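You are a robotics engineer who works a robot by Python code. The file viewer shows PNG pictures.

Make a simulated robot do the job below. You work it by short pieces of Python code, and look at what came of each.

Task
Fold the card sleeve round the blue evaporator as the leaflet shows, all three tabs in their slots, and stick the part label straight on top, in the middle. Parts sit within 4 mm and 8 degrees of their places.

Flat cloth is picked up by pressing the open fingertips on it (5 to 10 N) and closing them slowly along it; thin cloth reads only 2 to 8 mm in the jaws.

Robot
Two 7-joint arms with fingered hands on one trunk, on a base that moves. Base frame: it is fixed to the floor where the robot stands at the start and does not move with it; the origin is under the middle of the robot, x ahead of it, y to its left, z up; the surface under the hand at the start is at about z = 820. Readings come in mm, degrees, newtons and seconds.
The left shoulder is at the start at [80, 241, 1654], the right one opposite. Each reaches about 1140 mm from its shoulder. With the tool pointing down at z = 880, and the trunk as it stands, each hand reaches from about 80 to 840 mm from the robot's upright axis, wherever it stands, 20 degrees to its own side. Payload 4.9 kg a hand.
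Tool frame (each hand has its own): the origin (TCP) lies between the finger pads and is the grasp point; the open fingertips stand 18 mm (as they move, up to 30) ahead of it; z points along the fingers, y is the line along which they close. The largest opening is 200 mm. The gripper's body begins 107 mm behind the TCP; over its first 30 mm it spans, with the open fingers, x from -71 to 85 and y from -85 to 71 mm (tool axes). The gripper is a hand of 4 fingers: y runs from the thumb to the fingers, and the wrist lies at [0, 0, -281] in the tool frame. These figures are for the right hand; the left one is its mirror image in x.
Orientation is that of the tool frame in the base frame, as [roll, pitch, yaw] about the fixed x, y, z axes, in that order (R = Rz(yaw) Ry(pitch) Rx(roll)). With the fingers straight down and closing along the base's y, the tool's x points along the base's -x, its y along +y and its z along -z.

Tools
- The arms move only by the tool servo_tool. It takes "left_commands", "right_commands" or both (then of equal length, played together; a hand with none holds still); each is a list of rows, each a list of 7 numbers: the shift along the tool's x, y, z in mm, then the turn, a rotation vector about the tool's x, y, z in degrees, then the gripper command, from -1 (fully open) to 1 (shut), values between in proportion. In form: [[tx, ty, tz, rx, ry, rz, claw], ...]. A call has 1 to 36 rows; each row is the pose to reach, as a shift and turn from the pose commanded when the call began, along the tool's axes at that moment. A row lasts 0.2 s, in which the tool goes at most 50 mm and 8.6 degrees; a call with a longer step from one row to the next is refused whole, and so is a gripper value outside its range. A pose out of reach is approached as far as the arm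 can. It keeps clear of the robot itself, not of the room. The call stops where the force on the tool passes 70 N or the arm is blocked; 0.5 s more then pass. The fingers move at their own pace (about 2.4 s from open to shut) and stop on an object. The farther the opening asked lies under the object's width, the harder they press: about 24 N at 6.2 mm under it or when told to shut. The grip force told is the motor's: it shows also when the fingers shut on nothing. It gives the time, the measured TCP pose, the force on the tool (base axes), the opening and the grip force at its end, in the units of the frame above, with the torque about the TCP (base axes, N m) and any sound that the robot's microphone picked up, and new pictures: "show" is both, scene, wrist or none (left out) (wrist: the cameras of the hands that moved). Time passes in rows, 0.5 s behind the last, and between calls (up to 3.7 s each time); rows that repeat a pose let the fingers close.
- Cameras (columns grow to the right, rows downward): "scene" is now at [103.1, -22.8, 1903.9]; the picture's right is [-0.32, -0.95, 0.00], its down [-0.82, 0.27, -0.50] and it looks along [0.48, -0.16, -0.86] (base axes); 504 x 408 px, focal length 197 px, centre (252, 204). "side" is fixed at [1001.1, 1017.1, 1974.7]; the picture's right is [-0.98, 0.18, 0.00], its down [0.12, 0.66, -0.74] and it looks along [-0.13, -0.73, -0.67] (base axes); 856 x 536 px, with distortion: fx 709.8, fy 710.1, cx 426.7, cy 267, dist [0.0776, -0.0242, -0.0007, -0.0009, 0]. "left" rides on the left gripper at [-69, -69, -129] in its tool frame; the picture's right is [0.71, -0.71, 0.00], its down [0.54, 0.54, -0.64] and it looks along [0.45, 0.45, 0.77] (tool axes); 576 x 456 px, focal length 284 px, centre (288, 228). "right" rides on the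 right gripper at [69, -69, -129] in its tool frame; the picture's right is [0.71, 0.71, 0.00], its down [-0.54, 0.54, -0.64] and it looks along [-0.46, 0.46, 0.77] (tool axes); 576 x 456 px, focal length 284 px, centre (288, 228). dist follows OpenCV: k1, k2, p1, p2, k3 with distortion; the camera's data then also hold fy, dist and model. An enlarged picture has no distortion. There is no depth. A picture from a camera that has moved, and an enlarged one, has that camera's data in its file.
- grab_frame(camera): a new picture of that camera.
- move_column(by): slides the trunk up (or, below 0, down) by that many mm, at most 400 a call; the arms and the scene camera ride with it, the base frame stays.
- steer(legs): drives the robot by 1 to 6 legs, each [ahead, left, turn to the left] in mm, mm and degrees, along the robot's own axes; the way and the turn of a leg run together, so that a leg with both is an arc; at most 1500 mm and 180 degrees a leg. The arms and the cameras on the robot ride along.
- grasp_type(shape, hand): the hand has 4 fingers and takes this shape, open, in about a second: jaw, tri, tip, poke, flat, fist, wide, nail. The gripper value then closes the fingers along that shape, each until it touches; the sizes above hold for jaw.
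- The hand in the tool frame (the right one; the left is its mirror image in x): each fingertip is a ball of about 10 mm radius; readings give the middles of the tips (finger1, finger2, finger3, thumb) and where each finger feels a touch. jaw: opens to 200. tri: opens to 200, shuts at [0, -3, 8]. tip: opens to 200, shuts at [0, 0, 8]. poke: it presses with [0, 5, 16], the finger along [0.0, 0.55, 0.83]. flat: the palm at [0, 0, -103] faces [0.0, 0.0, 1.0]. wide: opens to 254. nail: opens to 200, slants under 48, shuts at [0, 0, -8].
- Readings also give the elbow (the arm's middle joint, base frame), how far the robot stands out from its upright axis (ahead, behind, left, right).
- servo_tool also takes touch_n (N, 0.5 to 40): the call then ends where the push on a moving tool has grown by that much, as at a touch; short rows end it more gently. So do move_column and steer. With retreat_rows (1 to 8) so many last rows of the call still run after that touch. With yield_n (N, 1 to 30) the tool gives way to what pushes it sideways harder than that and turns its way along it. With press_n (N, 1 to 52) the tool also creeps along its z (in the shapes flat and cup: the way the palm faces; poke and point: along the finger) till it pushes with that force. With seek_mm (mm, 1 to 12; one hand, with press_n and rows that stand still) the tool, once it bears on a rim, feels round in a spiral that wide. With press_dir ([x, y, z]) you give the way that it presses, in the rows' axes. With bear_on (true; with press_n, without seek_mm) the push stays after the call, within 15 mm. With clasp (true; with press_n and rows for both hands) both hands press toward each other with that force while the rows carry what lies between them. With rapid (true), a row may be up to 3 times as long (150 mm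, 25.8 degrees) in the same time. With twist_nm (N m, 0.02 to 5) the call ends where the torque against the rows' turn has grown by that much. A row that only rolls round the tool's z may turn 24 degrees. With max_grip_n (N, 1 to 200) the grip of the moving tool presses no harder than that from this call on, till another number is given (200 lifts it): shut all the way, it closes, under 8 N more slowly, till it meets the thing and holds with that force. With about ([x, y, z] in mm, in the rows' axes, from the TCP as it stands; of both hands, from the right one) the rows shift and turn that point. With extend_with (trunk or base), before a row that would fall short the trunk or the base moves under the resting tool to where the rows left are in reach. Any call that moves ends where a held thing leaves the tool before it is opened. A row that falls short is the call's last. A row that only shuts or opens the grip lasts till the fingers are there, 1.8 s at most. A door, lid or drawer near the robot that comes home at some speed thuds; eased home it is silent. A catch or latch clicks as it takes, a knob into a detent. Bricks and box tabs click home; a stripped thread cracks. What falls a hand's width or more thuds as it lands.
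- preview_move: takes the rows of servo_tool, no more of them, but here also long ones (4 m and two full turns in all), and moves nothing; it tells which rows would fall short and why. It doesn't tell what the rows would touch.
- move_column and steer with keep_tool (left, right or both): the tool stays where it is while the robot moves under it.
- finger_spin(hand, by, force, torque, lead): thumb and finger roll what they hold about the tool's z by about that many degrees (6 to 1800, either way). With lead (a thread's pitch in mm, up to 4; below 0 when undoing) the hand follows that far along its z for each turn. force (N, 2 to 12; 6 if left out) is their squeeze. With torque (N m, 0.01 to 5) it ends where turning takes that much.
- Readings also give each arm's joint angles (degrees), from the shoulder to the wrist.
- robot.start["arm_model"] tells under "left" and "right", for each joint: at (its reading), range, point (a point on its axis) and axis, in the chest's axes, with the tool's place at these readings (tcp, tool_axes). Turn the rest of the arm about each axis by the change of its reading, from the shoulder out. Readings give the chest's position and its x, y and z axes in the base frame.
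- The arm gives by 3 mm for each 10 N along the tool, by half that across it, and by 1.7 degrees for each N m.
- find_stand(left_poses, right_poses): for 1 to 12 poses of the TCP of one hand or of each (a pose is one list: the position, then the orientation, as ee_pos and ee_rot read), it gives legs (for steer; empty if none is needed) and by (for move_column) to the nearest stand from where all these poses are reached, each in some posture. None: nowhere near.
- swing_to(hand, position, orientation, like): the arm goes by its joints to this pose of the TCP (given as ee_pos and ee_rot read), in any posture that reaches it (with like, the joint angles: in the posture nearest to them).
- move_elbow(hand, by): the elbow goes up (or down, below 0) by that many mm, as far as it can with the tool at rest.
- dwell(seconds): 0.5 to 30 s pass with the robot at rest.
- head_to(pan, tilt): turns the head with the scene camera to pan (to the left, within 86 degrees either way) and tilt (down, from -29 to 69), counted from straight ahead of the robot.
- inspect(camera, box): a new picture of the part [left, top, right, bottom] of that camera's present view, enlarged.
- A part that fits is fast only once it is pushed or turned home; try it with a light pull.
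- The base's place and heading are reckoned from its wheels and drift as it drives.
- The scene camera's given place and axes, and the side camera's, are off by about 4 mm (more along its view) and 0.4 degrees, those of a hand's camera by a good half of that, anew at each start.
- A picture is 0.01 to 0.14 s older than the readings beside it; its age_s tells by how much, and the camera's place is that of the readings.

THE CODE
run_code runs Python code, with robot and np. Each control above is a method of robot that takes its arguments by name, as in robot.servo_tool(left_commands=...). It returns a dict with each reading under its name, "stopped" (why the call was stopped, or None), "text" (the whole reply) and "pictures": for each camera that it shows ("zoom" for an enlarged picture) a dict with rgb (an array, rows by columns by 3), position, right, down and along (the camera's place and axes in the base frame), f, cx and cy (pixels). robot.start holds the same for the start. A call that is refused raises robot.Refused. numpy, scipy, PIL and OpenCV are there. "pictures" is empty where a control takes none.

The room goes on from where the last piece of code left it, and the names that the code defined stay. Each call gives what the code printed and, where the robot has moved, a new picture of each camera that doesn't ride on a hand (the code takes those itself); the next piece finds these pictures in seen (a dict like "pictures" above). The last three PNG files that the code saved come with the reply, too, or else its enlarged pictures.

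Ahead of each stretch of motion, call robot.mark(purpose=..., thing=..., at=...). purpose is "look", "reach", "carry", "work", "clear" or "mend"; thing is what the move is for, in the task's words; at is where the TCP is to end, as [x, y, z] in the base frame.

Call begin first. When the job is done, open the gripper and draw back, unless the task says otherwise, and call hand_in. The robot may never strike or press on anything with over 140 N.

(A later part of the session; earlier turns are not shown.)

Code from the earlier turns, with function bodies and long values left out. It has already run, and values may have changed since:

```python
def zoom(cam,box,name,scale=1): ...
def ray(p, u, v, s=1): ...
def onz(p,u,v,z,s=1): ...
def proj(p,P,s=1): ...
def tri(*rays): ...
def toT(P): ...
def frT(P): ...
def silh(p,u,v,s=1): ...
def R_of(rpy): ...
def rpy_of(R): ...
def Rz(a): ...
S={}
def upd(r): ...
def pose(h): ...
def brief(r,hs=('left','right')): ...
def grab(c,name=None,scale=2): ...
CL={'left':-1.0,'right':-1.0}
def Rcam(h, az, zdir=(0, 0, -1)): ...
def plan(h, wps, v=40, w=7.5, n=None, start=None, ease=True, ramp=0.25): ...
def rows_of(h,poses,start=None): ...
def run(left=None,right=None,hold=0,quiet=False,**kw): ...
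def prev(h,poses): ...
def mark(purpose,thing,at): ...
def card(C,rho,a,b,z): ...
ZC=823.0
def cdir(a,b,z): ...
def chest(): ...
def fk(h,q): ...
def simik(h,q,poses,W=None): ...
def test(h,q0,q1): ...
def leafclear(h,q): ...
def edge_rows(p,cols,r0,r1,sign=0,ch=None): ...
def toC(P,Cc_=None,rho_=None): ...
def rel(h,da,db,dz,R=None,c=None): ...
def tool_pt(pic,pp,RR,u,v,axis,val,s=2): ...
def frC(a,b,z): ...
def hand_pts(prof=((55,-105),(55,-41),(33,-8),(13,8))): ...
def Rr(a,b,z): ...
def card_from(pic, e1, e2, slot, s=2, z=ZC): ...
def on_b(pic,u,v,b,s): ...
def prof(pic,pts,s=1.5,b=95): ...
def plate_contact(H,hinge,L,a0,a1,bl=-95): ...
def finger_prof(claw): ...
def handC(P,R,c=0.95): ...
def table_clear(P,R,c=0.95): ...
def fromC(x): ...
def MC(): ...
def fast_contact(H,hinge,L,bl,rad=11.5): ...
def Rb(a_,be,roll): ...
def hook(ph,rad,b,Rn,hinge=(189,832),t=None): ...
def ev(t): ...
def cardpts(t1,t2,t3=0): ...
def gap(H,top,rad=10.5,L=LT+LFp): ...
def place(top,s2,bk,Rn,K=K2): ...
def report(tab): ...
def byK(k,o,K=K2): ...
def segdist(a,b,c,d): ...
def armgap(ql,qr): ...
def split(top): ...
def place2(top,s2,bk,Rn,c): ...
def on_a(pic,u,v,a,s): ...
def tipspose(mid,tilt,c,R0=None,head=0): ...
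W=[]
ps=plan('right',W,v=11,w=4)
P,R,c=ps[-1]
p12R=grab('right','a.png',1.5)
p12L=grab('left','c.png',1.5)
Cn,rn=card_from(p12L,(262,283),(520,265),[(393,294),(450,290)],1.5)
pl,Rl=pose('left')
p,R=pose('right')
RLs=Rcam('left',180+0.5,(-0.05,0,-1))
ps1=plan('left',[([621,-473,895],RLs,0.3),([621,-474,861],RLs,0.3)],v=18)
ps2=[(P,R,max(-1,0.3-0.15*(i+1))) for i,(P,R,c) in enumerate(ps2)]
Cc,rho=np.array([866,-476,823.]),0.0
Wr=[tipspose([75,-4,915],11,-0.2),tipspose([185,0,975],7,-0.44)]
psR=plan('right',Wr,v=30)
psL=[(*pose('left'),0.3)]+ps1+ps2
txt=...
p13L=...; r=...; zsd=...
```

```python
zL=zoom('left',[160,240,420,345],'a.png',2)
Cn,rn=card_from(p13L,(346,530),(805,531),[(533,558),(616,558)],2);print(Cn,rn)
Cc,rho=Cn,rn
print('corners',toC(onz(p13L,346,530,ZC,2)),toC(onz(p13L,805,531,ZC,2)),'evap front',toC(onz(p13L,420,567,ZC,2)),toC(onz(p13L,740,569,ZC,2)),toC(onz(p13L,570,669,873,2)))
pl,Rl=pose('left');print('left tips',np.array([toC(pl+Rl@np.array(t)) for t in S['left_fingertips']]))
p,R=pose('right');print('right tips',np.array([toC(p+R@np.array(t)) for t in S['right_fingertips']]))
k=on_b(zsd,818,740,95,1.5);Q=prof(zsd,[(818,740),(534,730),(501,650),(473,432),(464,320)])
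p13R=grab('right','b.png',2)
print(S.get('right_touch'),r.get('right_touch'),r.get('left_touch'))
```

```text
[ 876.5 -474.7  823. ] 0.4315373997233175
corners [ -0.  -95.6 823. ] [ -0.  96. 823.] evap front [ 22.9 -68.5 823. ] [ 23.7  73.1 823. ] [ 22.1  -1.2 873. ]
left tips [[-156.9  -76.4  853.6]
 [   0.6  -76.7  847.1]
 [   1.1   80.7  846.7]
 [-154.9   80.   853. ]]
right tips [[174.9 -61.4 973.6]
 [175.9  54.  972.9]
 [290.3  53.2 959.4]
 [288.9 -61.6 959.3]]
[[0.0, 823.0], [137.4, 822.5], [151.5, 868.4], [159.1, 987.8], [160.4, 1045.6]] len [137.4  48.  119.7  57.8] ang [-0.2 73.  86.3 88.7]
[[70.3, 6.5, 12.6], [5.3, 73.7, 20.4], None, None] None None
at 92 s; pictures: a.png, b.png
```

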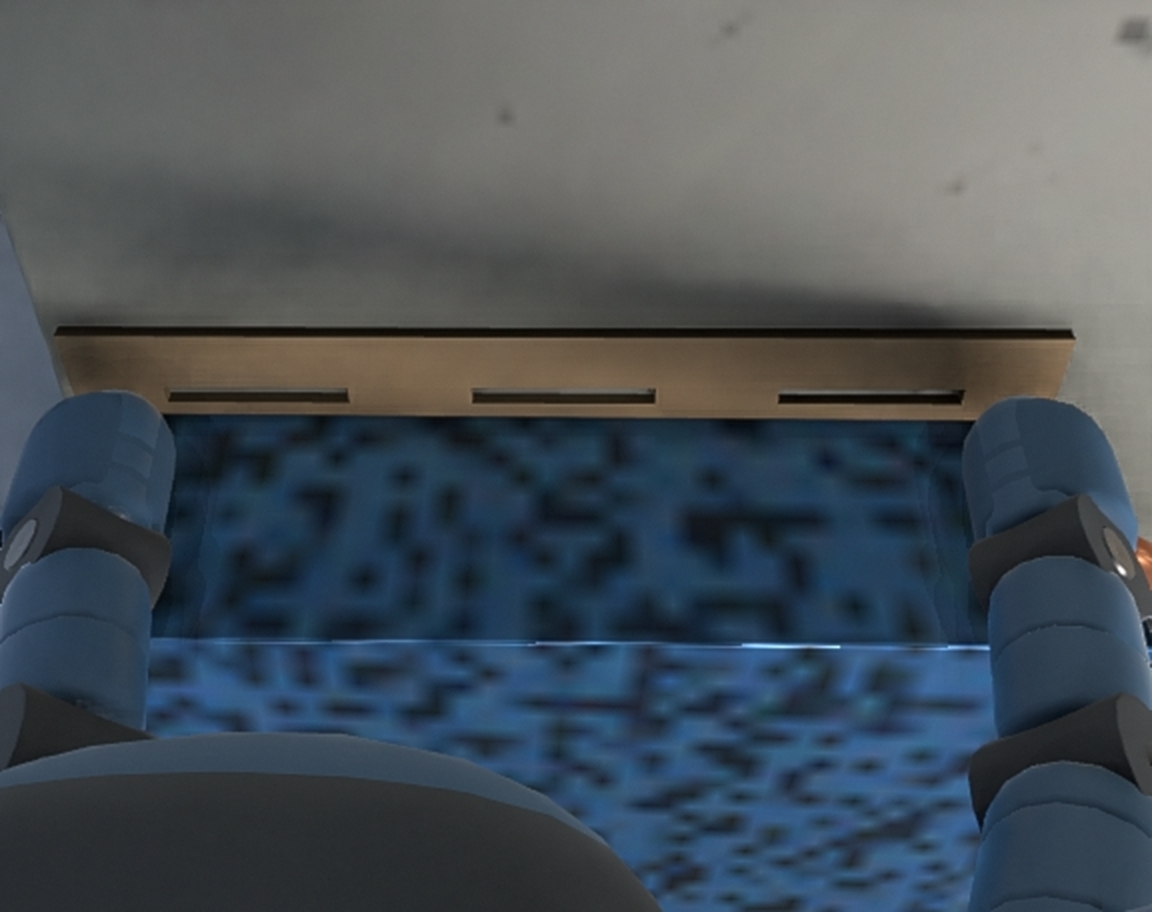

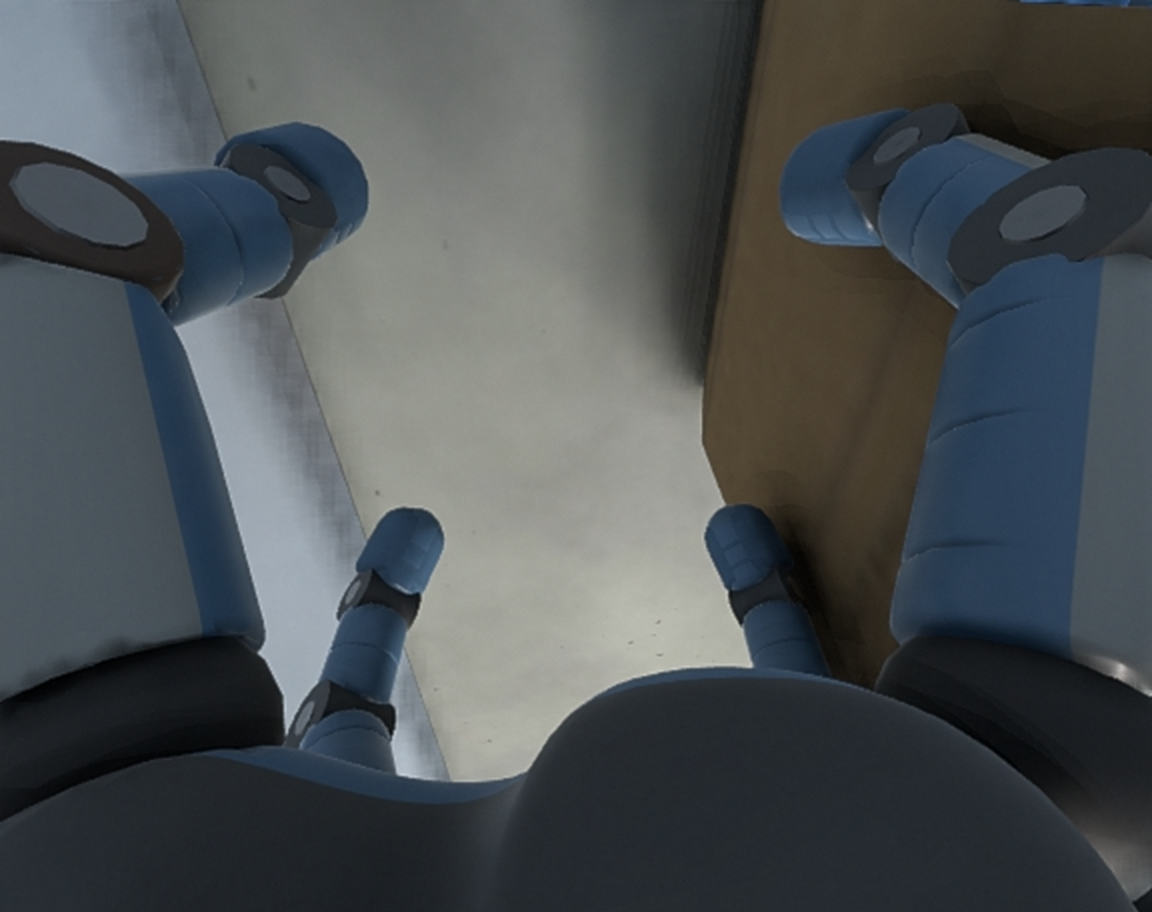

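```python
def toptips(top,s2,tilt,c,c2=(135.5,875.5),b=0,off=13.5):
    q=np.array(c2)+s2*ev(top)+off*ev(top-90);return tipspose([q[0],b,q[1]],tilt,c)
W=[toptips(100,102,7,-0.44,b=-2),toptips(115,102,7.5,-0.44,b=-1),toptips(130,102,8.5,-0.44)]
psR=plan('right',W,v=10,w=4)
psL=plan('left',[rel('left',10.5,-1,0)],n=3)
print(len(psR))
mark('work','card sleeve',W[-1][0])
r=run(left=psL,right=psR,hold=3)
zsd=zoom('side',[340,60,490,200],'b.png',1.5)
zL=zoom('left',[160,240,420,345],'a.png',1.5)
```

```text
14
t 96.0 stopped None
left T [ 742.8 -475.4  859.7] z [-0.04, -0.01, -1.0] F [-3.1  0.9 -0.3] M [-0.03, 0.04, 0.14] open 199.2 grip 0.0 elbow [ 464.4 -172.6 1112.2] wrist [ 755.3 -473.2 1140.4] q [-80.8, 29.4, 37.8, 75.6, -15.8, -100.4, -0.1]
right T [ 947.4 -474.   963.4] z [-0.15, -0.01, -0.99] F [ 0.8 -1.   0.6] M [-0.06, 0.09, 0.1] open 143.5 grip 0.1 elbow [ 670.  -727.9 1318.5] wrist [ 988.8 -472.1 1241.3] q [54.2, 68.4, -100.5, 95.5, 72.6, -88.6, -91.4]
left_mean force [-1.7, 0.12, 0.28]
left_touch [None, None, [118.0, 6.4, 6.4], None]
right_mean force [1.29, -0.66, 0.59]
right_touch [[84.9, 6.1, 18.8], None, None, None]
at 96 s; pictures: scene, side, b.png, a.png
```

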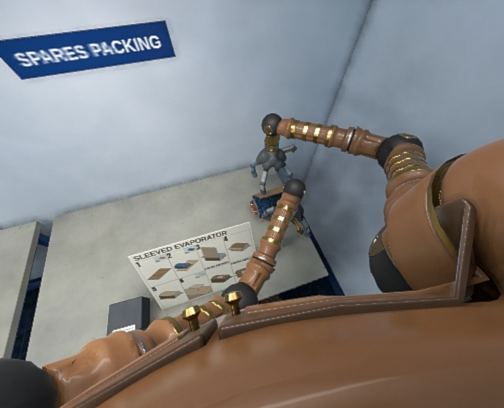

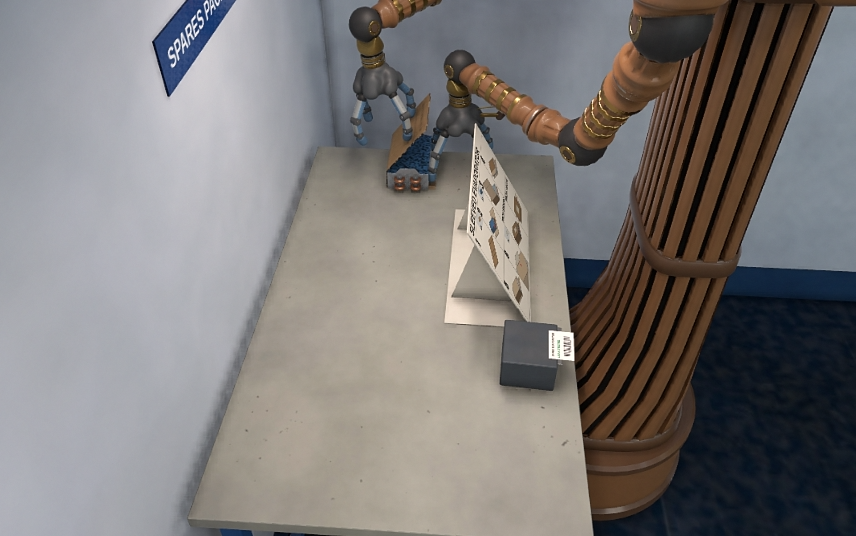

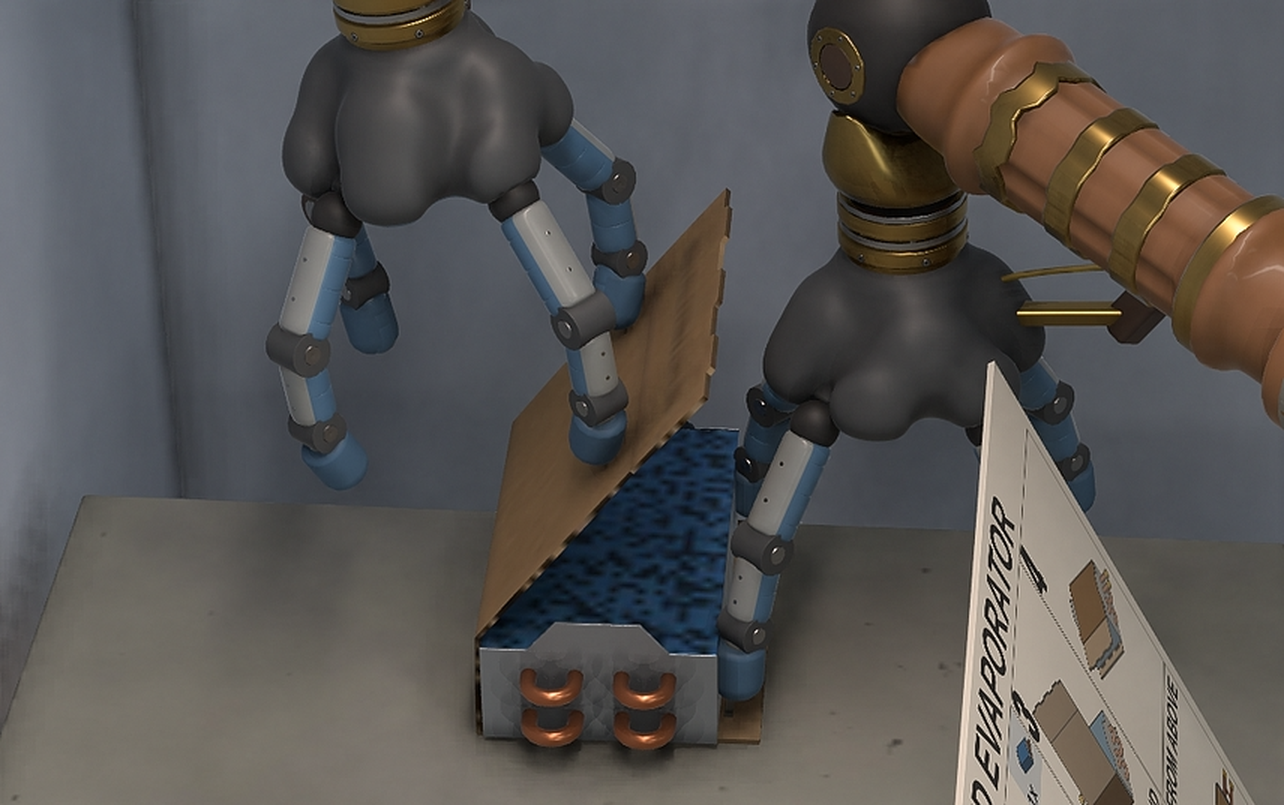

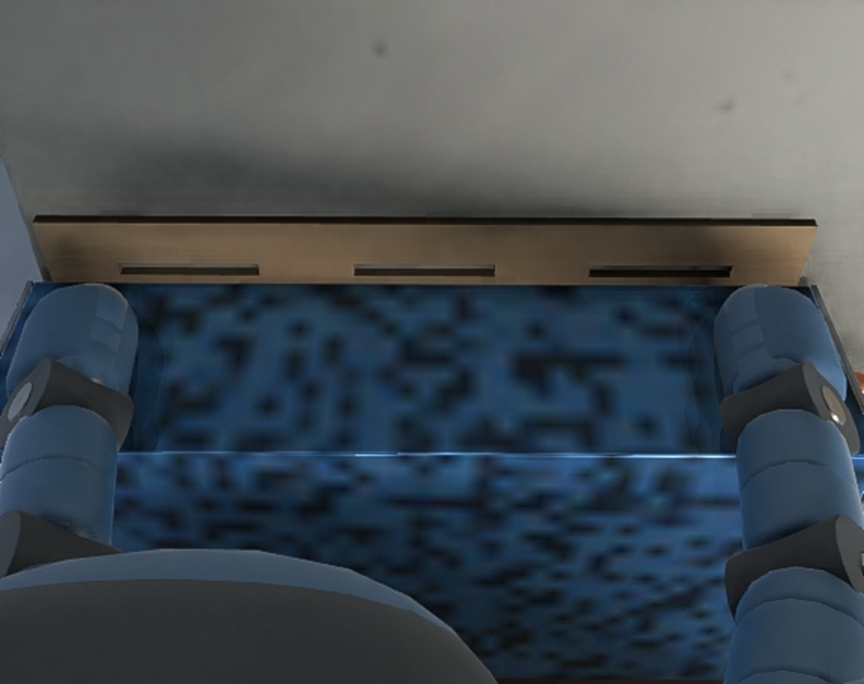

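```python
Cn,rn=card_from(zL,(35,223),(816,227),[(354,270),(495,271)],1.5);print(Cn,rn);Cc,rho=Cn,rn
print('evap front',toC(onz(zL,425,285,ZC,1.5)))
W=[toptips(143,101,9.5,-0.44),toptips(157,100.5,10.5,-0.44),toptips(169,100,11,-0.44),toptips(176.5,100,11,-0.44)]
psR=plan('right',W,v=9,w=4)
RLs=Rcam('left',180+rho,cdir(-0.05,0,-1))
psL=plan('left',[(frC(-110,0,878),RLs),(frC(-146,0,908),RLs)],v=17)
P,R,c=psR[-1];print(len(psR),len(psL),'rear tip',toC(P+R@np.array([-82,0,8])))
mark('work','card sleeve',W[-1][0])
r=run(left=psL,right=psR,hold=2);print(S['right_fingertips'])
zsd=zoom('side',[360,100,490,200],'b.png',1.5)
p14L=grab('left','a.png',2);p14R=grab('right','c.png',1.5)
```

```text
[ 875.  -475.1  823. ] 0.2637382464456385
evap front [ 21.2   0.1 823. ]
13 8 rear tip [150.3  58.  873. ]
t 99.6 stopped None
left T [ 663.7 -476.3  907.6] z [-0.05, 0.0, -1.0] F [-0.3 -0.1 -0.8] M [0.0, 0.03, 0.0] open 199.2 grip 0.0 elbow [ 424.6 -157.  1097. ] wrist [ 677.2 -477.2 1188.3] q [-90.1, 25.6, 37.8, 88.3, -14.2, -110.0, 6.2]
right T [ 905.6 -473.1  892.1] z [-0.19, 0.0, -0.98] F [-0.5 -0.8  1.4] M [-0.04, 0.12, -0.01] open 143.8 grip 0.0 elbow [ 644.4 -727.2 1276.3] wrist [ 960.3 -473.8 1167.7] q [56.7, 63.7, -106.3, 94.4, 69.6, -85.5, -91.8]
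left_mean force [-0.19, 0.11, -0.35]
right_mean force [-0.06, 0.4, 1.27]
right_touch [[86.2, -5.9, 19.6], None, None, None]
[[83.1, -0.4, 9.0], [0.1, 80.9, 8.0], [-81.8, 0.1, 7.9], [-0.2, -80.7, 7.8]]
at 100 s; pictures: scene, side, b.png, a.png, c.png
```

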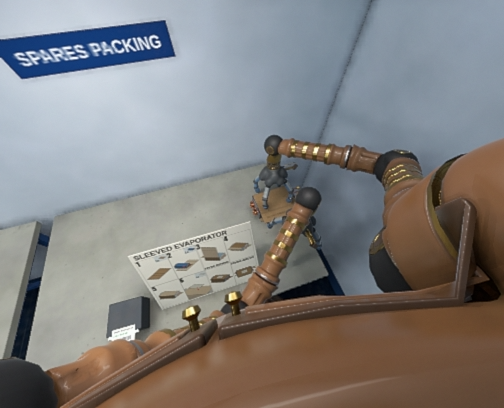

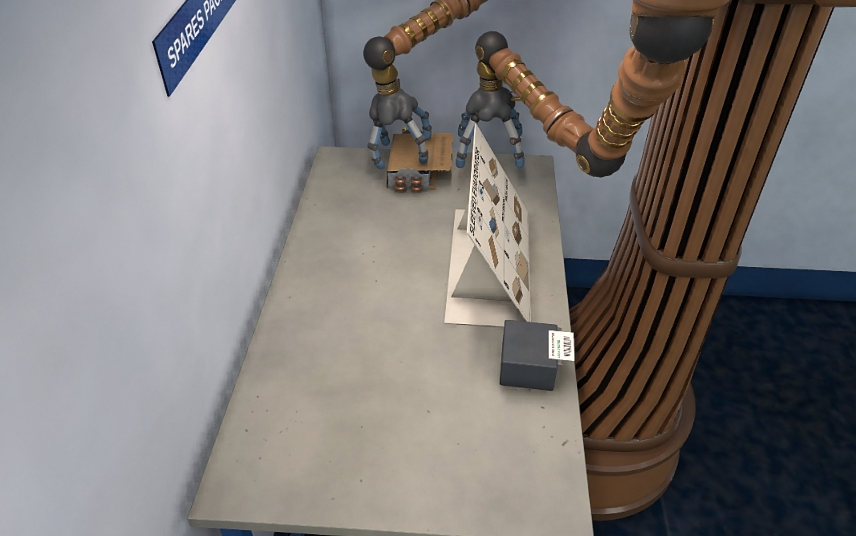

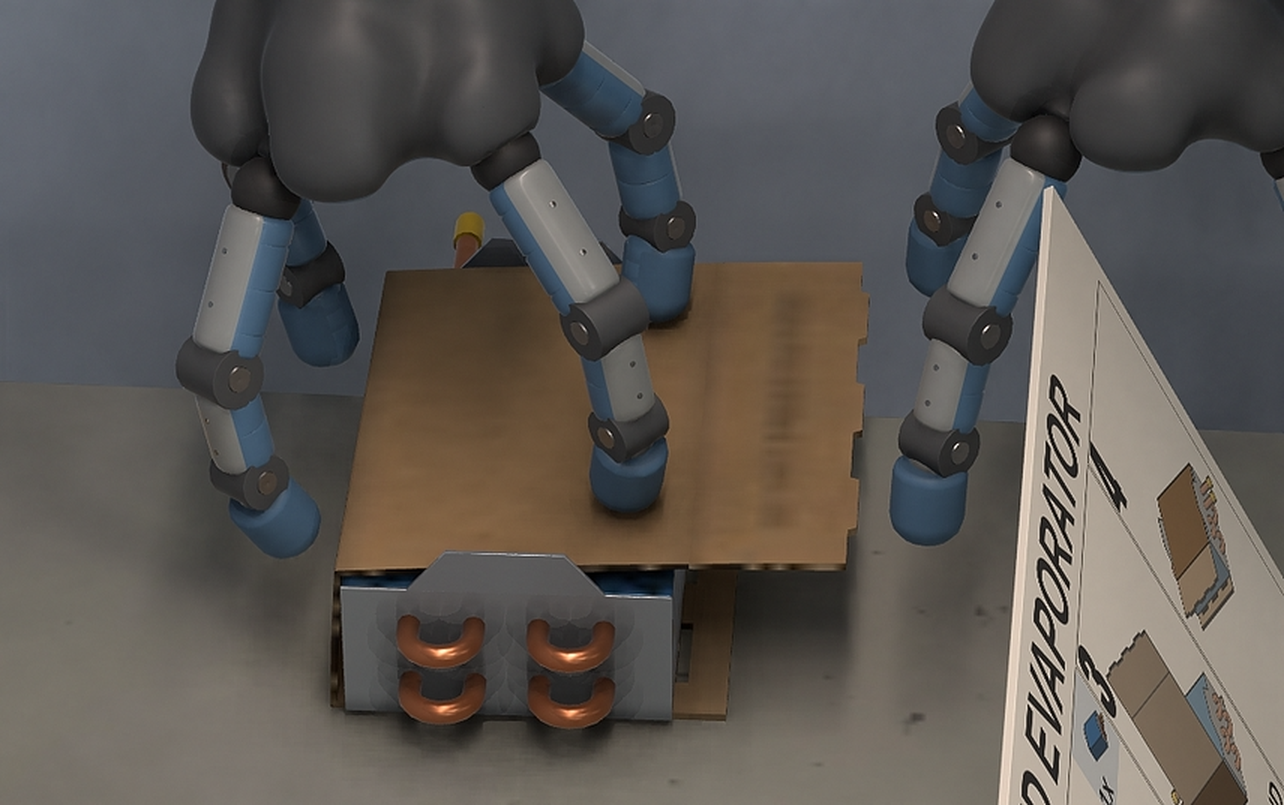

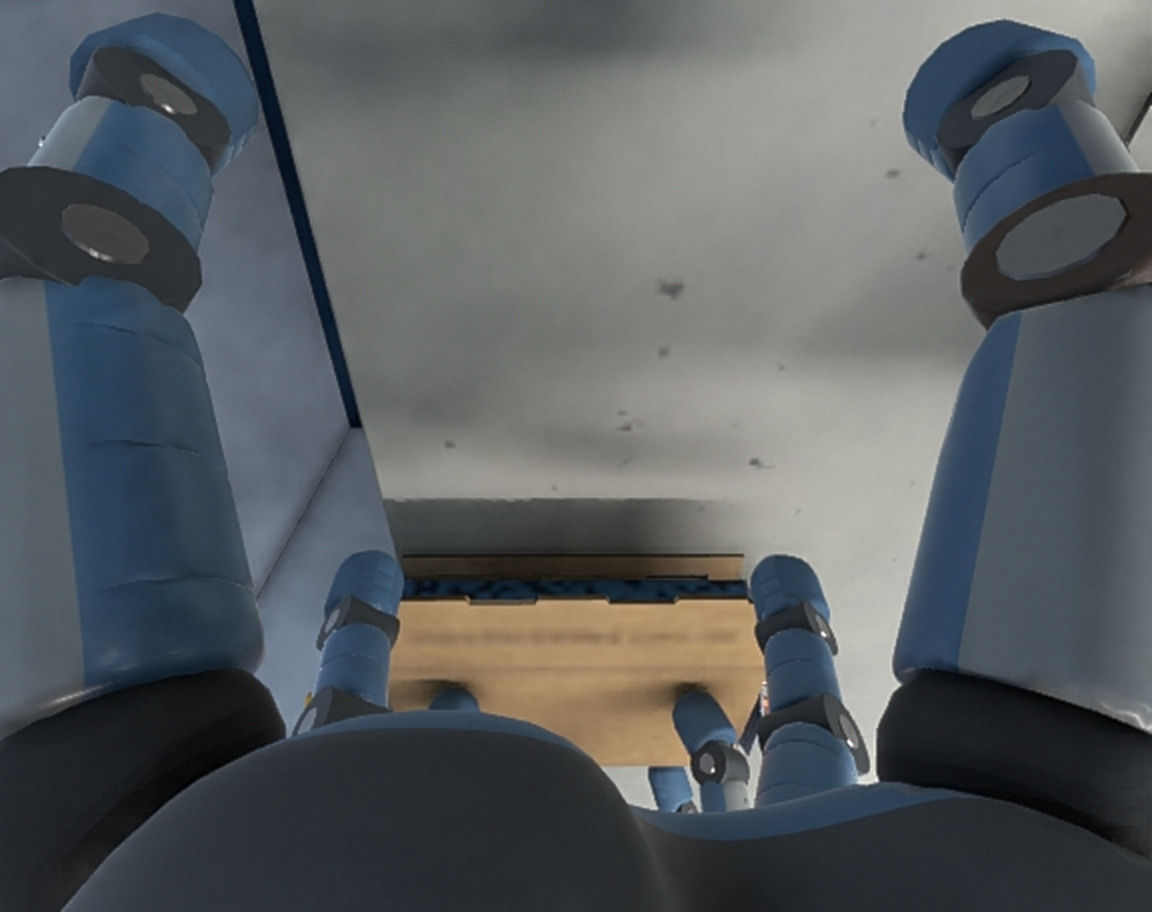

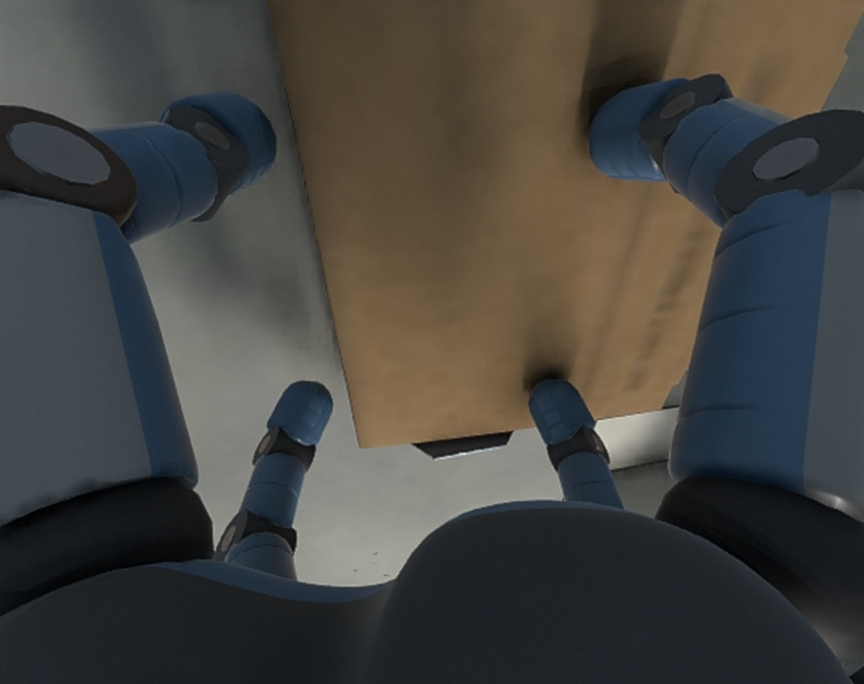

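```python
import inspect as _i
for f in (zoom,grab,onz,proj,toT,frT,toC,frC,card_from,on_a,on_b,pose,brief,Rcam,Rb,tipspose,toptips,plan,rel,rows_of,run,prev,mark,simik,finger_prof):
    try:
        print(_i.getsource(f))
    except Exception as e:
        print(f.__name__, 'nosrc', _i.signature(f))
pL=grab('left','q1L',2)
pR=grab('right','q1R',2)
pS=zoom('side',[360,100,490,200],'q1S',1.5)
```

```text
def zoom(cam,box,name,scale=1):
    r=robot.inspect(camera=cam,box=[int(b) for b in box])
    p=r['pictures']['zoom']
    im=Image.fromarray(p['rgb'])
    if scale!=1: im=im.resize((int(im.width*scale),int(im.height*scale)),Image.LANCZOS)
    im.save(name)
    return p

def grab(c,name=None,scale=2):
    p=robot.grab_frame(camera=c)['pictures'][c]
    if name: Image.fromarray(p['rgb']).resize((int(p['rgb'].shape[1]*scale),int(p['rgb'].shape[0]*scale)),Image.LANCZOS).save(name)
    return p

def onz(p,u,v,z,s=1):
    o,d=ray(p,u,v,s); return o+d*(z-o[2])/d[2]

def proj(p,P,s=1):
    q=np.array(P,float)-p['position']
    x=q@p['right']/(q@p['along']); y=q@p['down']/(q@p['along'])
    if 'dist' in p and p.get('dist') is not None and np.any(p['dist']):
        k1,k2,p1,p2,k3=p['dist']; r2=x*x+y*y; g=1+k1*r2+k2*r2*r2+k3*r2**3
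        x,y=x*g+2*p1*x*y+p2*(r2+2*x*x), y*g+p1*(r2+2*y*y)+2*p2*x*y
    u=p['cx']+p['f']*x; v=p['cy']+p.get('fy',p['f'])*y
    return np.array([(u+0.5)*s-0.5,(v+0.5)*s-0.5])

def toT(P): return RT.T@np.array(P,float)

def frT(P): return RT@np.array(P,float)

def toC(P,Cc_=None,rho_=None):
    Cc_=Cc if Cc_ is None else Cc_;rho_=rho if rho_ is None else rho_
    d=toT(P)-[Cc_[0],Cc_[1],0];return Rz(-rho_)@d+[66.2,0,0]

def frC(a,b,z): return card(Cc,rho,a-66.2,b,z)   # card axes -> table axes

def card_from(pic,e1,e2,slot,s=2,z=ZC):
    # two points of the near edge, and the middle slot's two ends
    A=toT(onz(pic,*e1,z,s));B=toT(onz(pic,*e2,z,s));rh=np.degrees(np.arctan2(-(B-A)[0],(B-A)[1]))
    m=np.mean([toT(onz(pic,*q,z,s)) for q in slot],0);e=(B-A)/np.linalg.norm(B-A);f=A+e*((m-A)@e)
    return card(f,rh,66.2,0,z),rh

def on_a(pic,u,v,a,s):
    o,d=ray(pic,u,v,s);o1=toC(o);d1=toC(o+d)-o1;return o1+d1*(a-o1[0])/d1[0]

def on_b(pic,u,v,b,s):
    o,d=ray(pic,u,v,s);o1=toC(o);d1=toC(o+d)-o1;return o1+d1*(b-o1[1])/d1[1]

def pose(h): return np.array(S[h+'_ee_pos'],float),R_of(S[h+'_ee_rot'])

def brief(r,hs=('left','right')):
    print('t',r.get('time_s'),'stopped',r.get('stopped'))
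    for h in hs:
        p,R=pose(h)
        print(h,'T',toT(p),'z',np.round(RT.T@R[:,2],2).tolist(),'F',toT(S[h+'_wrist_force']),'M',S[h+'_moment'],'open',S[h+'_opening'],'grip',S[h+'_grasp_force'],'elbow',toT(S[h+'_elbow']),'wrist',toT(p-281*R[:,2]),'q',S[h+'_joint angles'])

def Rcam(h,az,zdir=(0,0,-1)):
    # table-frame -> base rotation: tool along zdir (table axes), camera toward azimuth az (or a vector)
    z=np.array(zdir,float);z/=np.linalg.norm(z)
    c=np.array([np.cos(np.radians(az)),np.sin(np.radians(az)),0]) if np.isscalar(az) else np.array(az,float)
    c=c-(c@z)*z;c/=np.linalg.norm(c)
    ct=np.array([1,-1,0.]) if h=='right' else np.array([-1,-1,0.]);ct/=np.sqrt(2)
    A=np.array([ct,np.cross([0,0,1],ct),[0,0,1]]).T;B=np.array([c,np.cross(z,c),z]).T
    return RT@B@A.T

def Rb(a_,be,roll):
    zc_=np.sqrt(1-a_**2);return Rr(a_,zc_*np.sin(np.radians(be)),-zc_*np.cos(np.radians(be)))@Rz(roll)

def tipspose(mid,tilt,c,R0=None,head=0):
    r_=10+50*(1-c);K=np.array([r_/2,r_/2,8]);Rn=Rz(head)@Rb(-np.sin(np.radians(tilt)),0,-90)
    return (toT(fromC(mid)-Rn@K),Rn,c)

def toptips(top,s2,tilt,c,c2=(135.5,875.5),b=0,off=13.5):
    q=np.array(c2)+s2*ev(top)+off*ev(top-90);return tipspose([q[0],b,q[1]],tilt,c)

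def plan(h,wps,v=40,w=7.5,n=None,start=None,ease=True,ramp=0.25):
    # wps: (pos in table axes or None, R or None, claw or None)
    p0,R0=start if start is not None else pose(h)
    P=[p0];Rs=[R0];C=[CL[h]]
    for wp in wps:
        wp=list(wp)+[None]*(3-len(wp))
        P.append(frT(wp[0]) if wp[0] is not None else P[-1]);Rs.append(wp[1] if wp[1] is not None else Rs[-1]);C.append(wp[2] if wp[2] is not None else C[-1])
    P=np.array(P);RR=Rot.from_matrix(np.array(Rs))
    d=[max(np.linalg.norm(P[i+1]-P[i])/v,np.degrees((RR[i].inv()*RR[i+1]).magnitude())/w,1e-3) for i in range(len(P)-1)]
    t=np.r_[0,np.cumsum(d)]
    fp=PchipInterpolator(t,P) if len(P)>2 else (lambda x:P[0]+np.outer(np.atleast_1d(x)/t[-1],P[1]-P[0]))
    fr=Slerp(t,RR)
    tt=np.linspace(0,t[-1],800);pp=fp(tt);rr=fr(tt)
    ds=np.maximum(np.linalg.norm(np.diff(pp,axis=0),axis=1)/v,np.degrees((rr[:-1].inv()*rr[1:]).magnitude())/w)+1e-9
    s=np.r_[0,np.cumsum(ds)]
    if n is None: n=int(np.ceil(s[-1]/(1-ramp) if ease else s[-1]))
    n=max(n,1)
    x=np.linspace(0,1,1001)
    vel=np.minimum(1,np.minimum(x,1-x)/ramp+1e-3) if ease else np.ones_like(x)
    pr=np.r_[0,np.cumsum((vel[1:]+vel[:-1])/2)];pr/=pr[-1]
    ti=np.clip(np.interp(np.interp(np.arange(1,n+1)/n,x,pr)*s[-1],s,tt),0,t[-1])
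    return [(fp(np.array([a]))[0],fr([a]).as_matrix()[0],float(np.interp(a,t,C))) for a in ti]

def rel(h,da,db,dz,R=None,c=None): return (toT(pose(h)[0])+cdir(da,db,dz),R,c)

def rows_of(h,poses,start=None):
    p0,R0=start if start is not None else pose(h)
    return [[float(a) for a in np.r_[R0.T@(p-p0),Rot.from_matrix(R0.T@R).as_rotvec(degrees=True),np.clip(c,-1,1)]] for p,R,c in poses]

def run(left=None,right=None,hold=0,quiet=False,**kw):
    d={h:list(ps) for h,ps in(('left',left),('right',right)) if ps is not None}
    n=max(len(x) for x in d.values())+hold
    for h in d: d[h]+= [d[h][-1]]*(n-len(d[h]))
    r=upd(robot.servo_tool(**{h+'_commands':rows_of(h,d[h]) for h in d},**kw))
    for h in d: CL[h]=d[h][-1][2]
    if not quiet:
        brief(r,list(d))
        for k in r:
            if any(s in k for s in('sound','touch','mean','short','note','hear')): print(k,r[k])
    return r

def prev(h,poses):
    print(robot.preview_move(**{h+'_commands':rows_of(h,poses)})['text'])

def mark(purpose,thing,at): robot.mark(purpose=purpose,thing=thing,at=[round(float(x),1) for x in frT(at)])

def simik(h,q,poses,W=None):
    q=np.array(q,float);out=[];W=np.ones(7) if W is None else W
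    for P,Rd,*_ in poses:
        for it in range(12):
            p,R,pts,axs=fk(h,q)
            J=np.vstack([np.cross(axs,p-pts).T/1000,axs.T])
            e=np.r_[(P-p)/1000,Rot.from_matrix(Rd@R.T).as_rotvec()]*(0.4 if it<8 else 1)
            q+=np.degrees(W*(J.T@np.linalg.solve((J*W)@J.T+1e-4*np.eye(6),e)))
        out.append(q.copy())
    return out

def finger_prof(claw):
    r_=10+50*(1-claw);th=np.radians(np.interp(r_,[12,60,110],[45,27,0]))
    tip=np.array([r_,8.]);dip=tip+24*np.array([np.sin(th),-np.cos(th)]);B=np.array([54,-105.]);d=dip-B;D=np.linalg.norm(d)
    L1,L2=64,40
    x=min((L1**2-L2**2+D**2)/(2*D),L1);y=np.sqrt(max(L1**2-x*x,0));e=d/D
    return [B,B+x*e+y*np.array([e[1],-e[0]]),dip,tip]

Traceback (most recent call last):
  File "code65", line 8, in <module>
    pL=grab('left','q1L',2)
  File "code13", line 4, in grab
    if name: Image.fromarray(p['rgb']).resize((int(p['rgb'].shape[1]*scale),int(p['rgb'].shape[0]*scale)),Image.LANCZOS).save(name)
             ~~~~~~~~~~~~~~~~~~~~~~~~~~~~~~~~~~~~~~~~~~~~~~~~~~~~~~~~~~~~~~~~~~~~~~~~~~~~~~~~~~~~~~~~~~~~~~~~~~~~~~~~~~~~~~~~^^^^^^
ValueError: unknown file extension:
at 100 s; pictures: none, as the robot has not moved
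```

```python
pL=grab('left','q1L.png',2)
pR=grab('right','q1R.png',2)
pS=zoom('side',[360,100,490,200],'q1S.png',1.5)
brief({})
```

```text
t None stopped None
left T [ 663.7 -476.3  907.6] z [-0.05, 0.0, -1.0] F [-0.3 -0.1 -0.8] M [0.0, 0.03, 0.0] open 199.2 grip 0.0 elbow [ 424.6 -157.  1097. ] wrist [ 677.2 -477.2 1188.3] q [-90.1, 25.6, 37.8, 88.3, -14.2, -110.0, 6.2]
right T [ 905.6 -473.1  892.1] z [-0.19, 0.0, -0.98] F [-0.5 -0.8  1.4] M [-0.04, 0.12, -0.01] open 143.8 grip 0.0 elbow [ 644.4 -727.2 1276.3] wrist [ 960.3 -473.8 1167.7] q [56.7, 63.7, -106.3, 94.4, 69.6, -85.5, -91.8]
at 100 s; pictures: q1L.png, q1R.png, q1S.png
```

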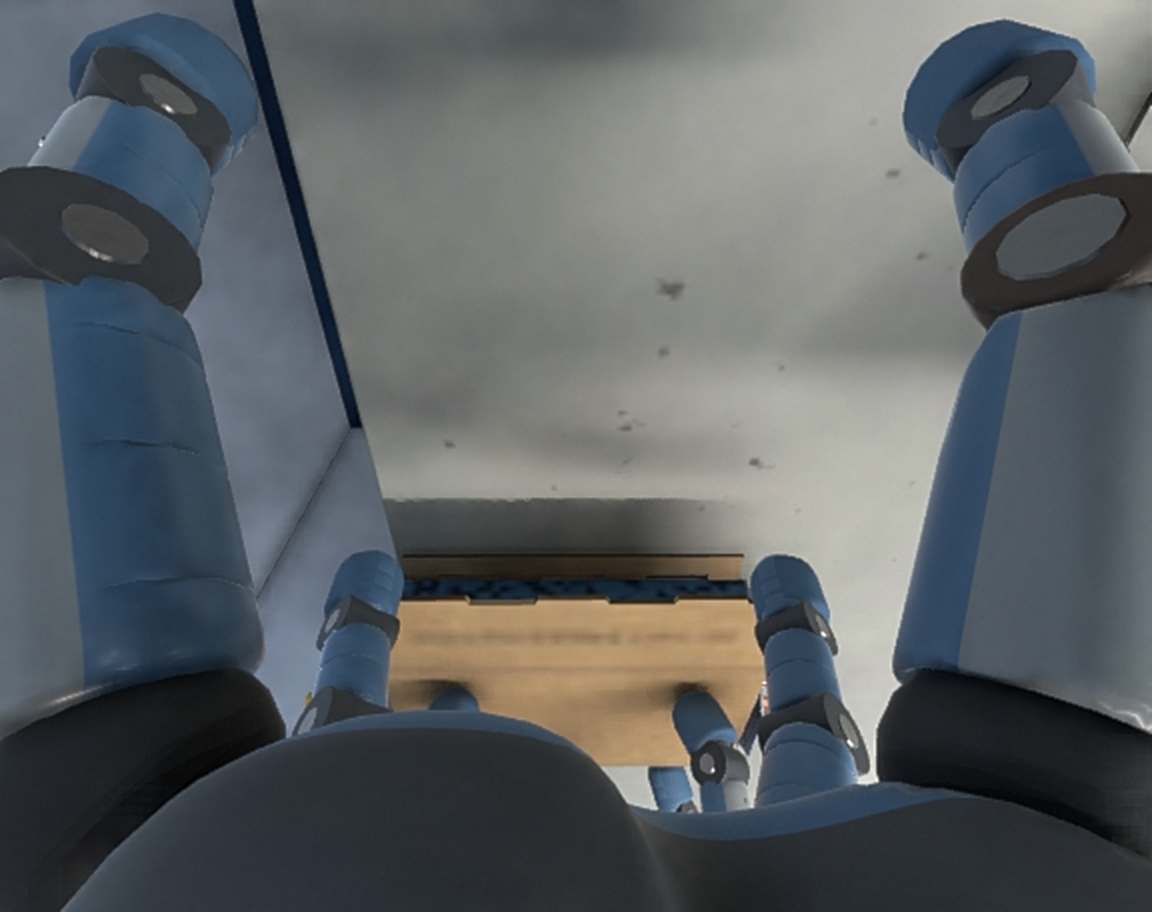

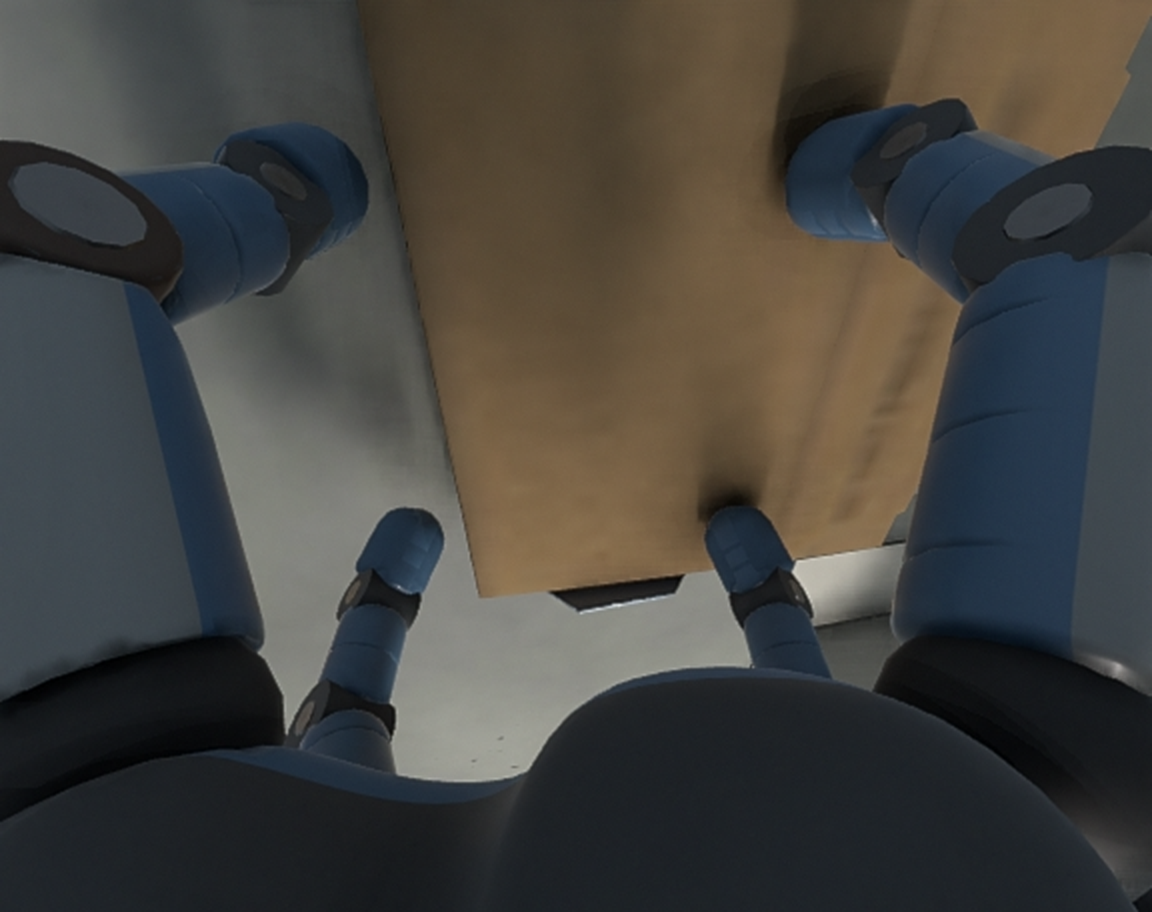

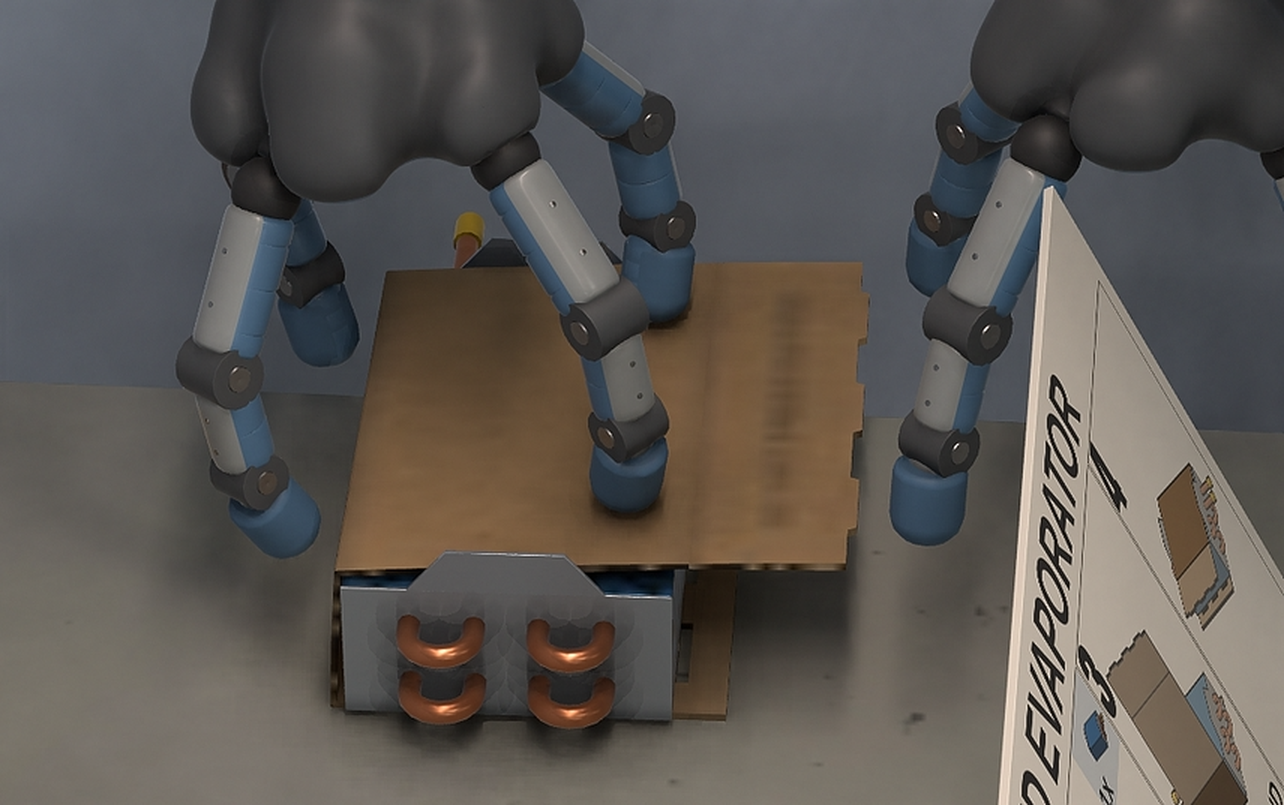

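```python
zL=zoom('left',[180,255,400,355],'q2L.png',1.5)
print(zL['rgb'].shape, zL['f'],zL['cx'],zL['cy'])
zS=zoom('side',[420,150,460,195],'q2S.png',1.2)
print(zS['rgb'].shape)
zC=zoom('scene',[240,155,320,240],'q2C.png',2)
```

```text
(456, 576, 3) 742.3 282.8 26.4
(537, 856, 3)
at 100 s; pictures: q2L.png, q2S.png, q2C.png
```

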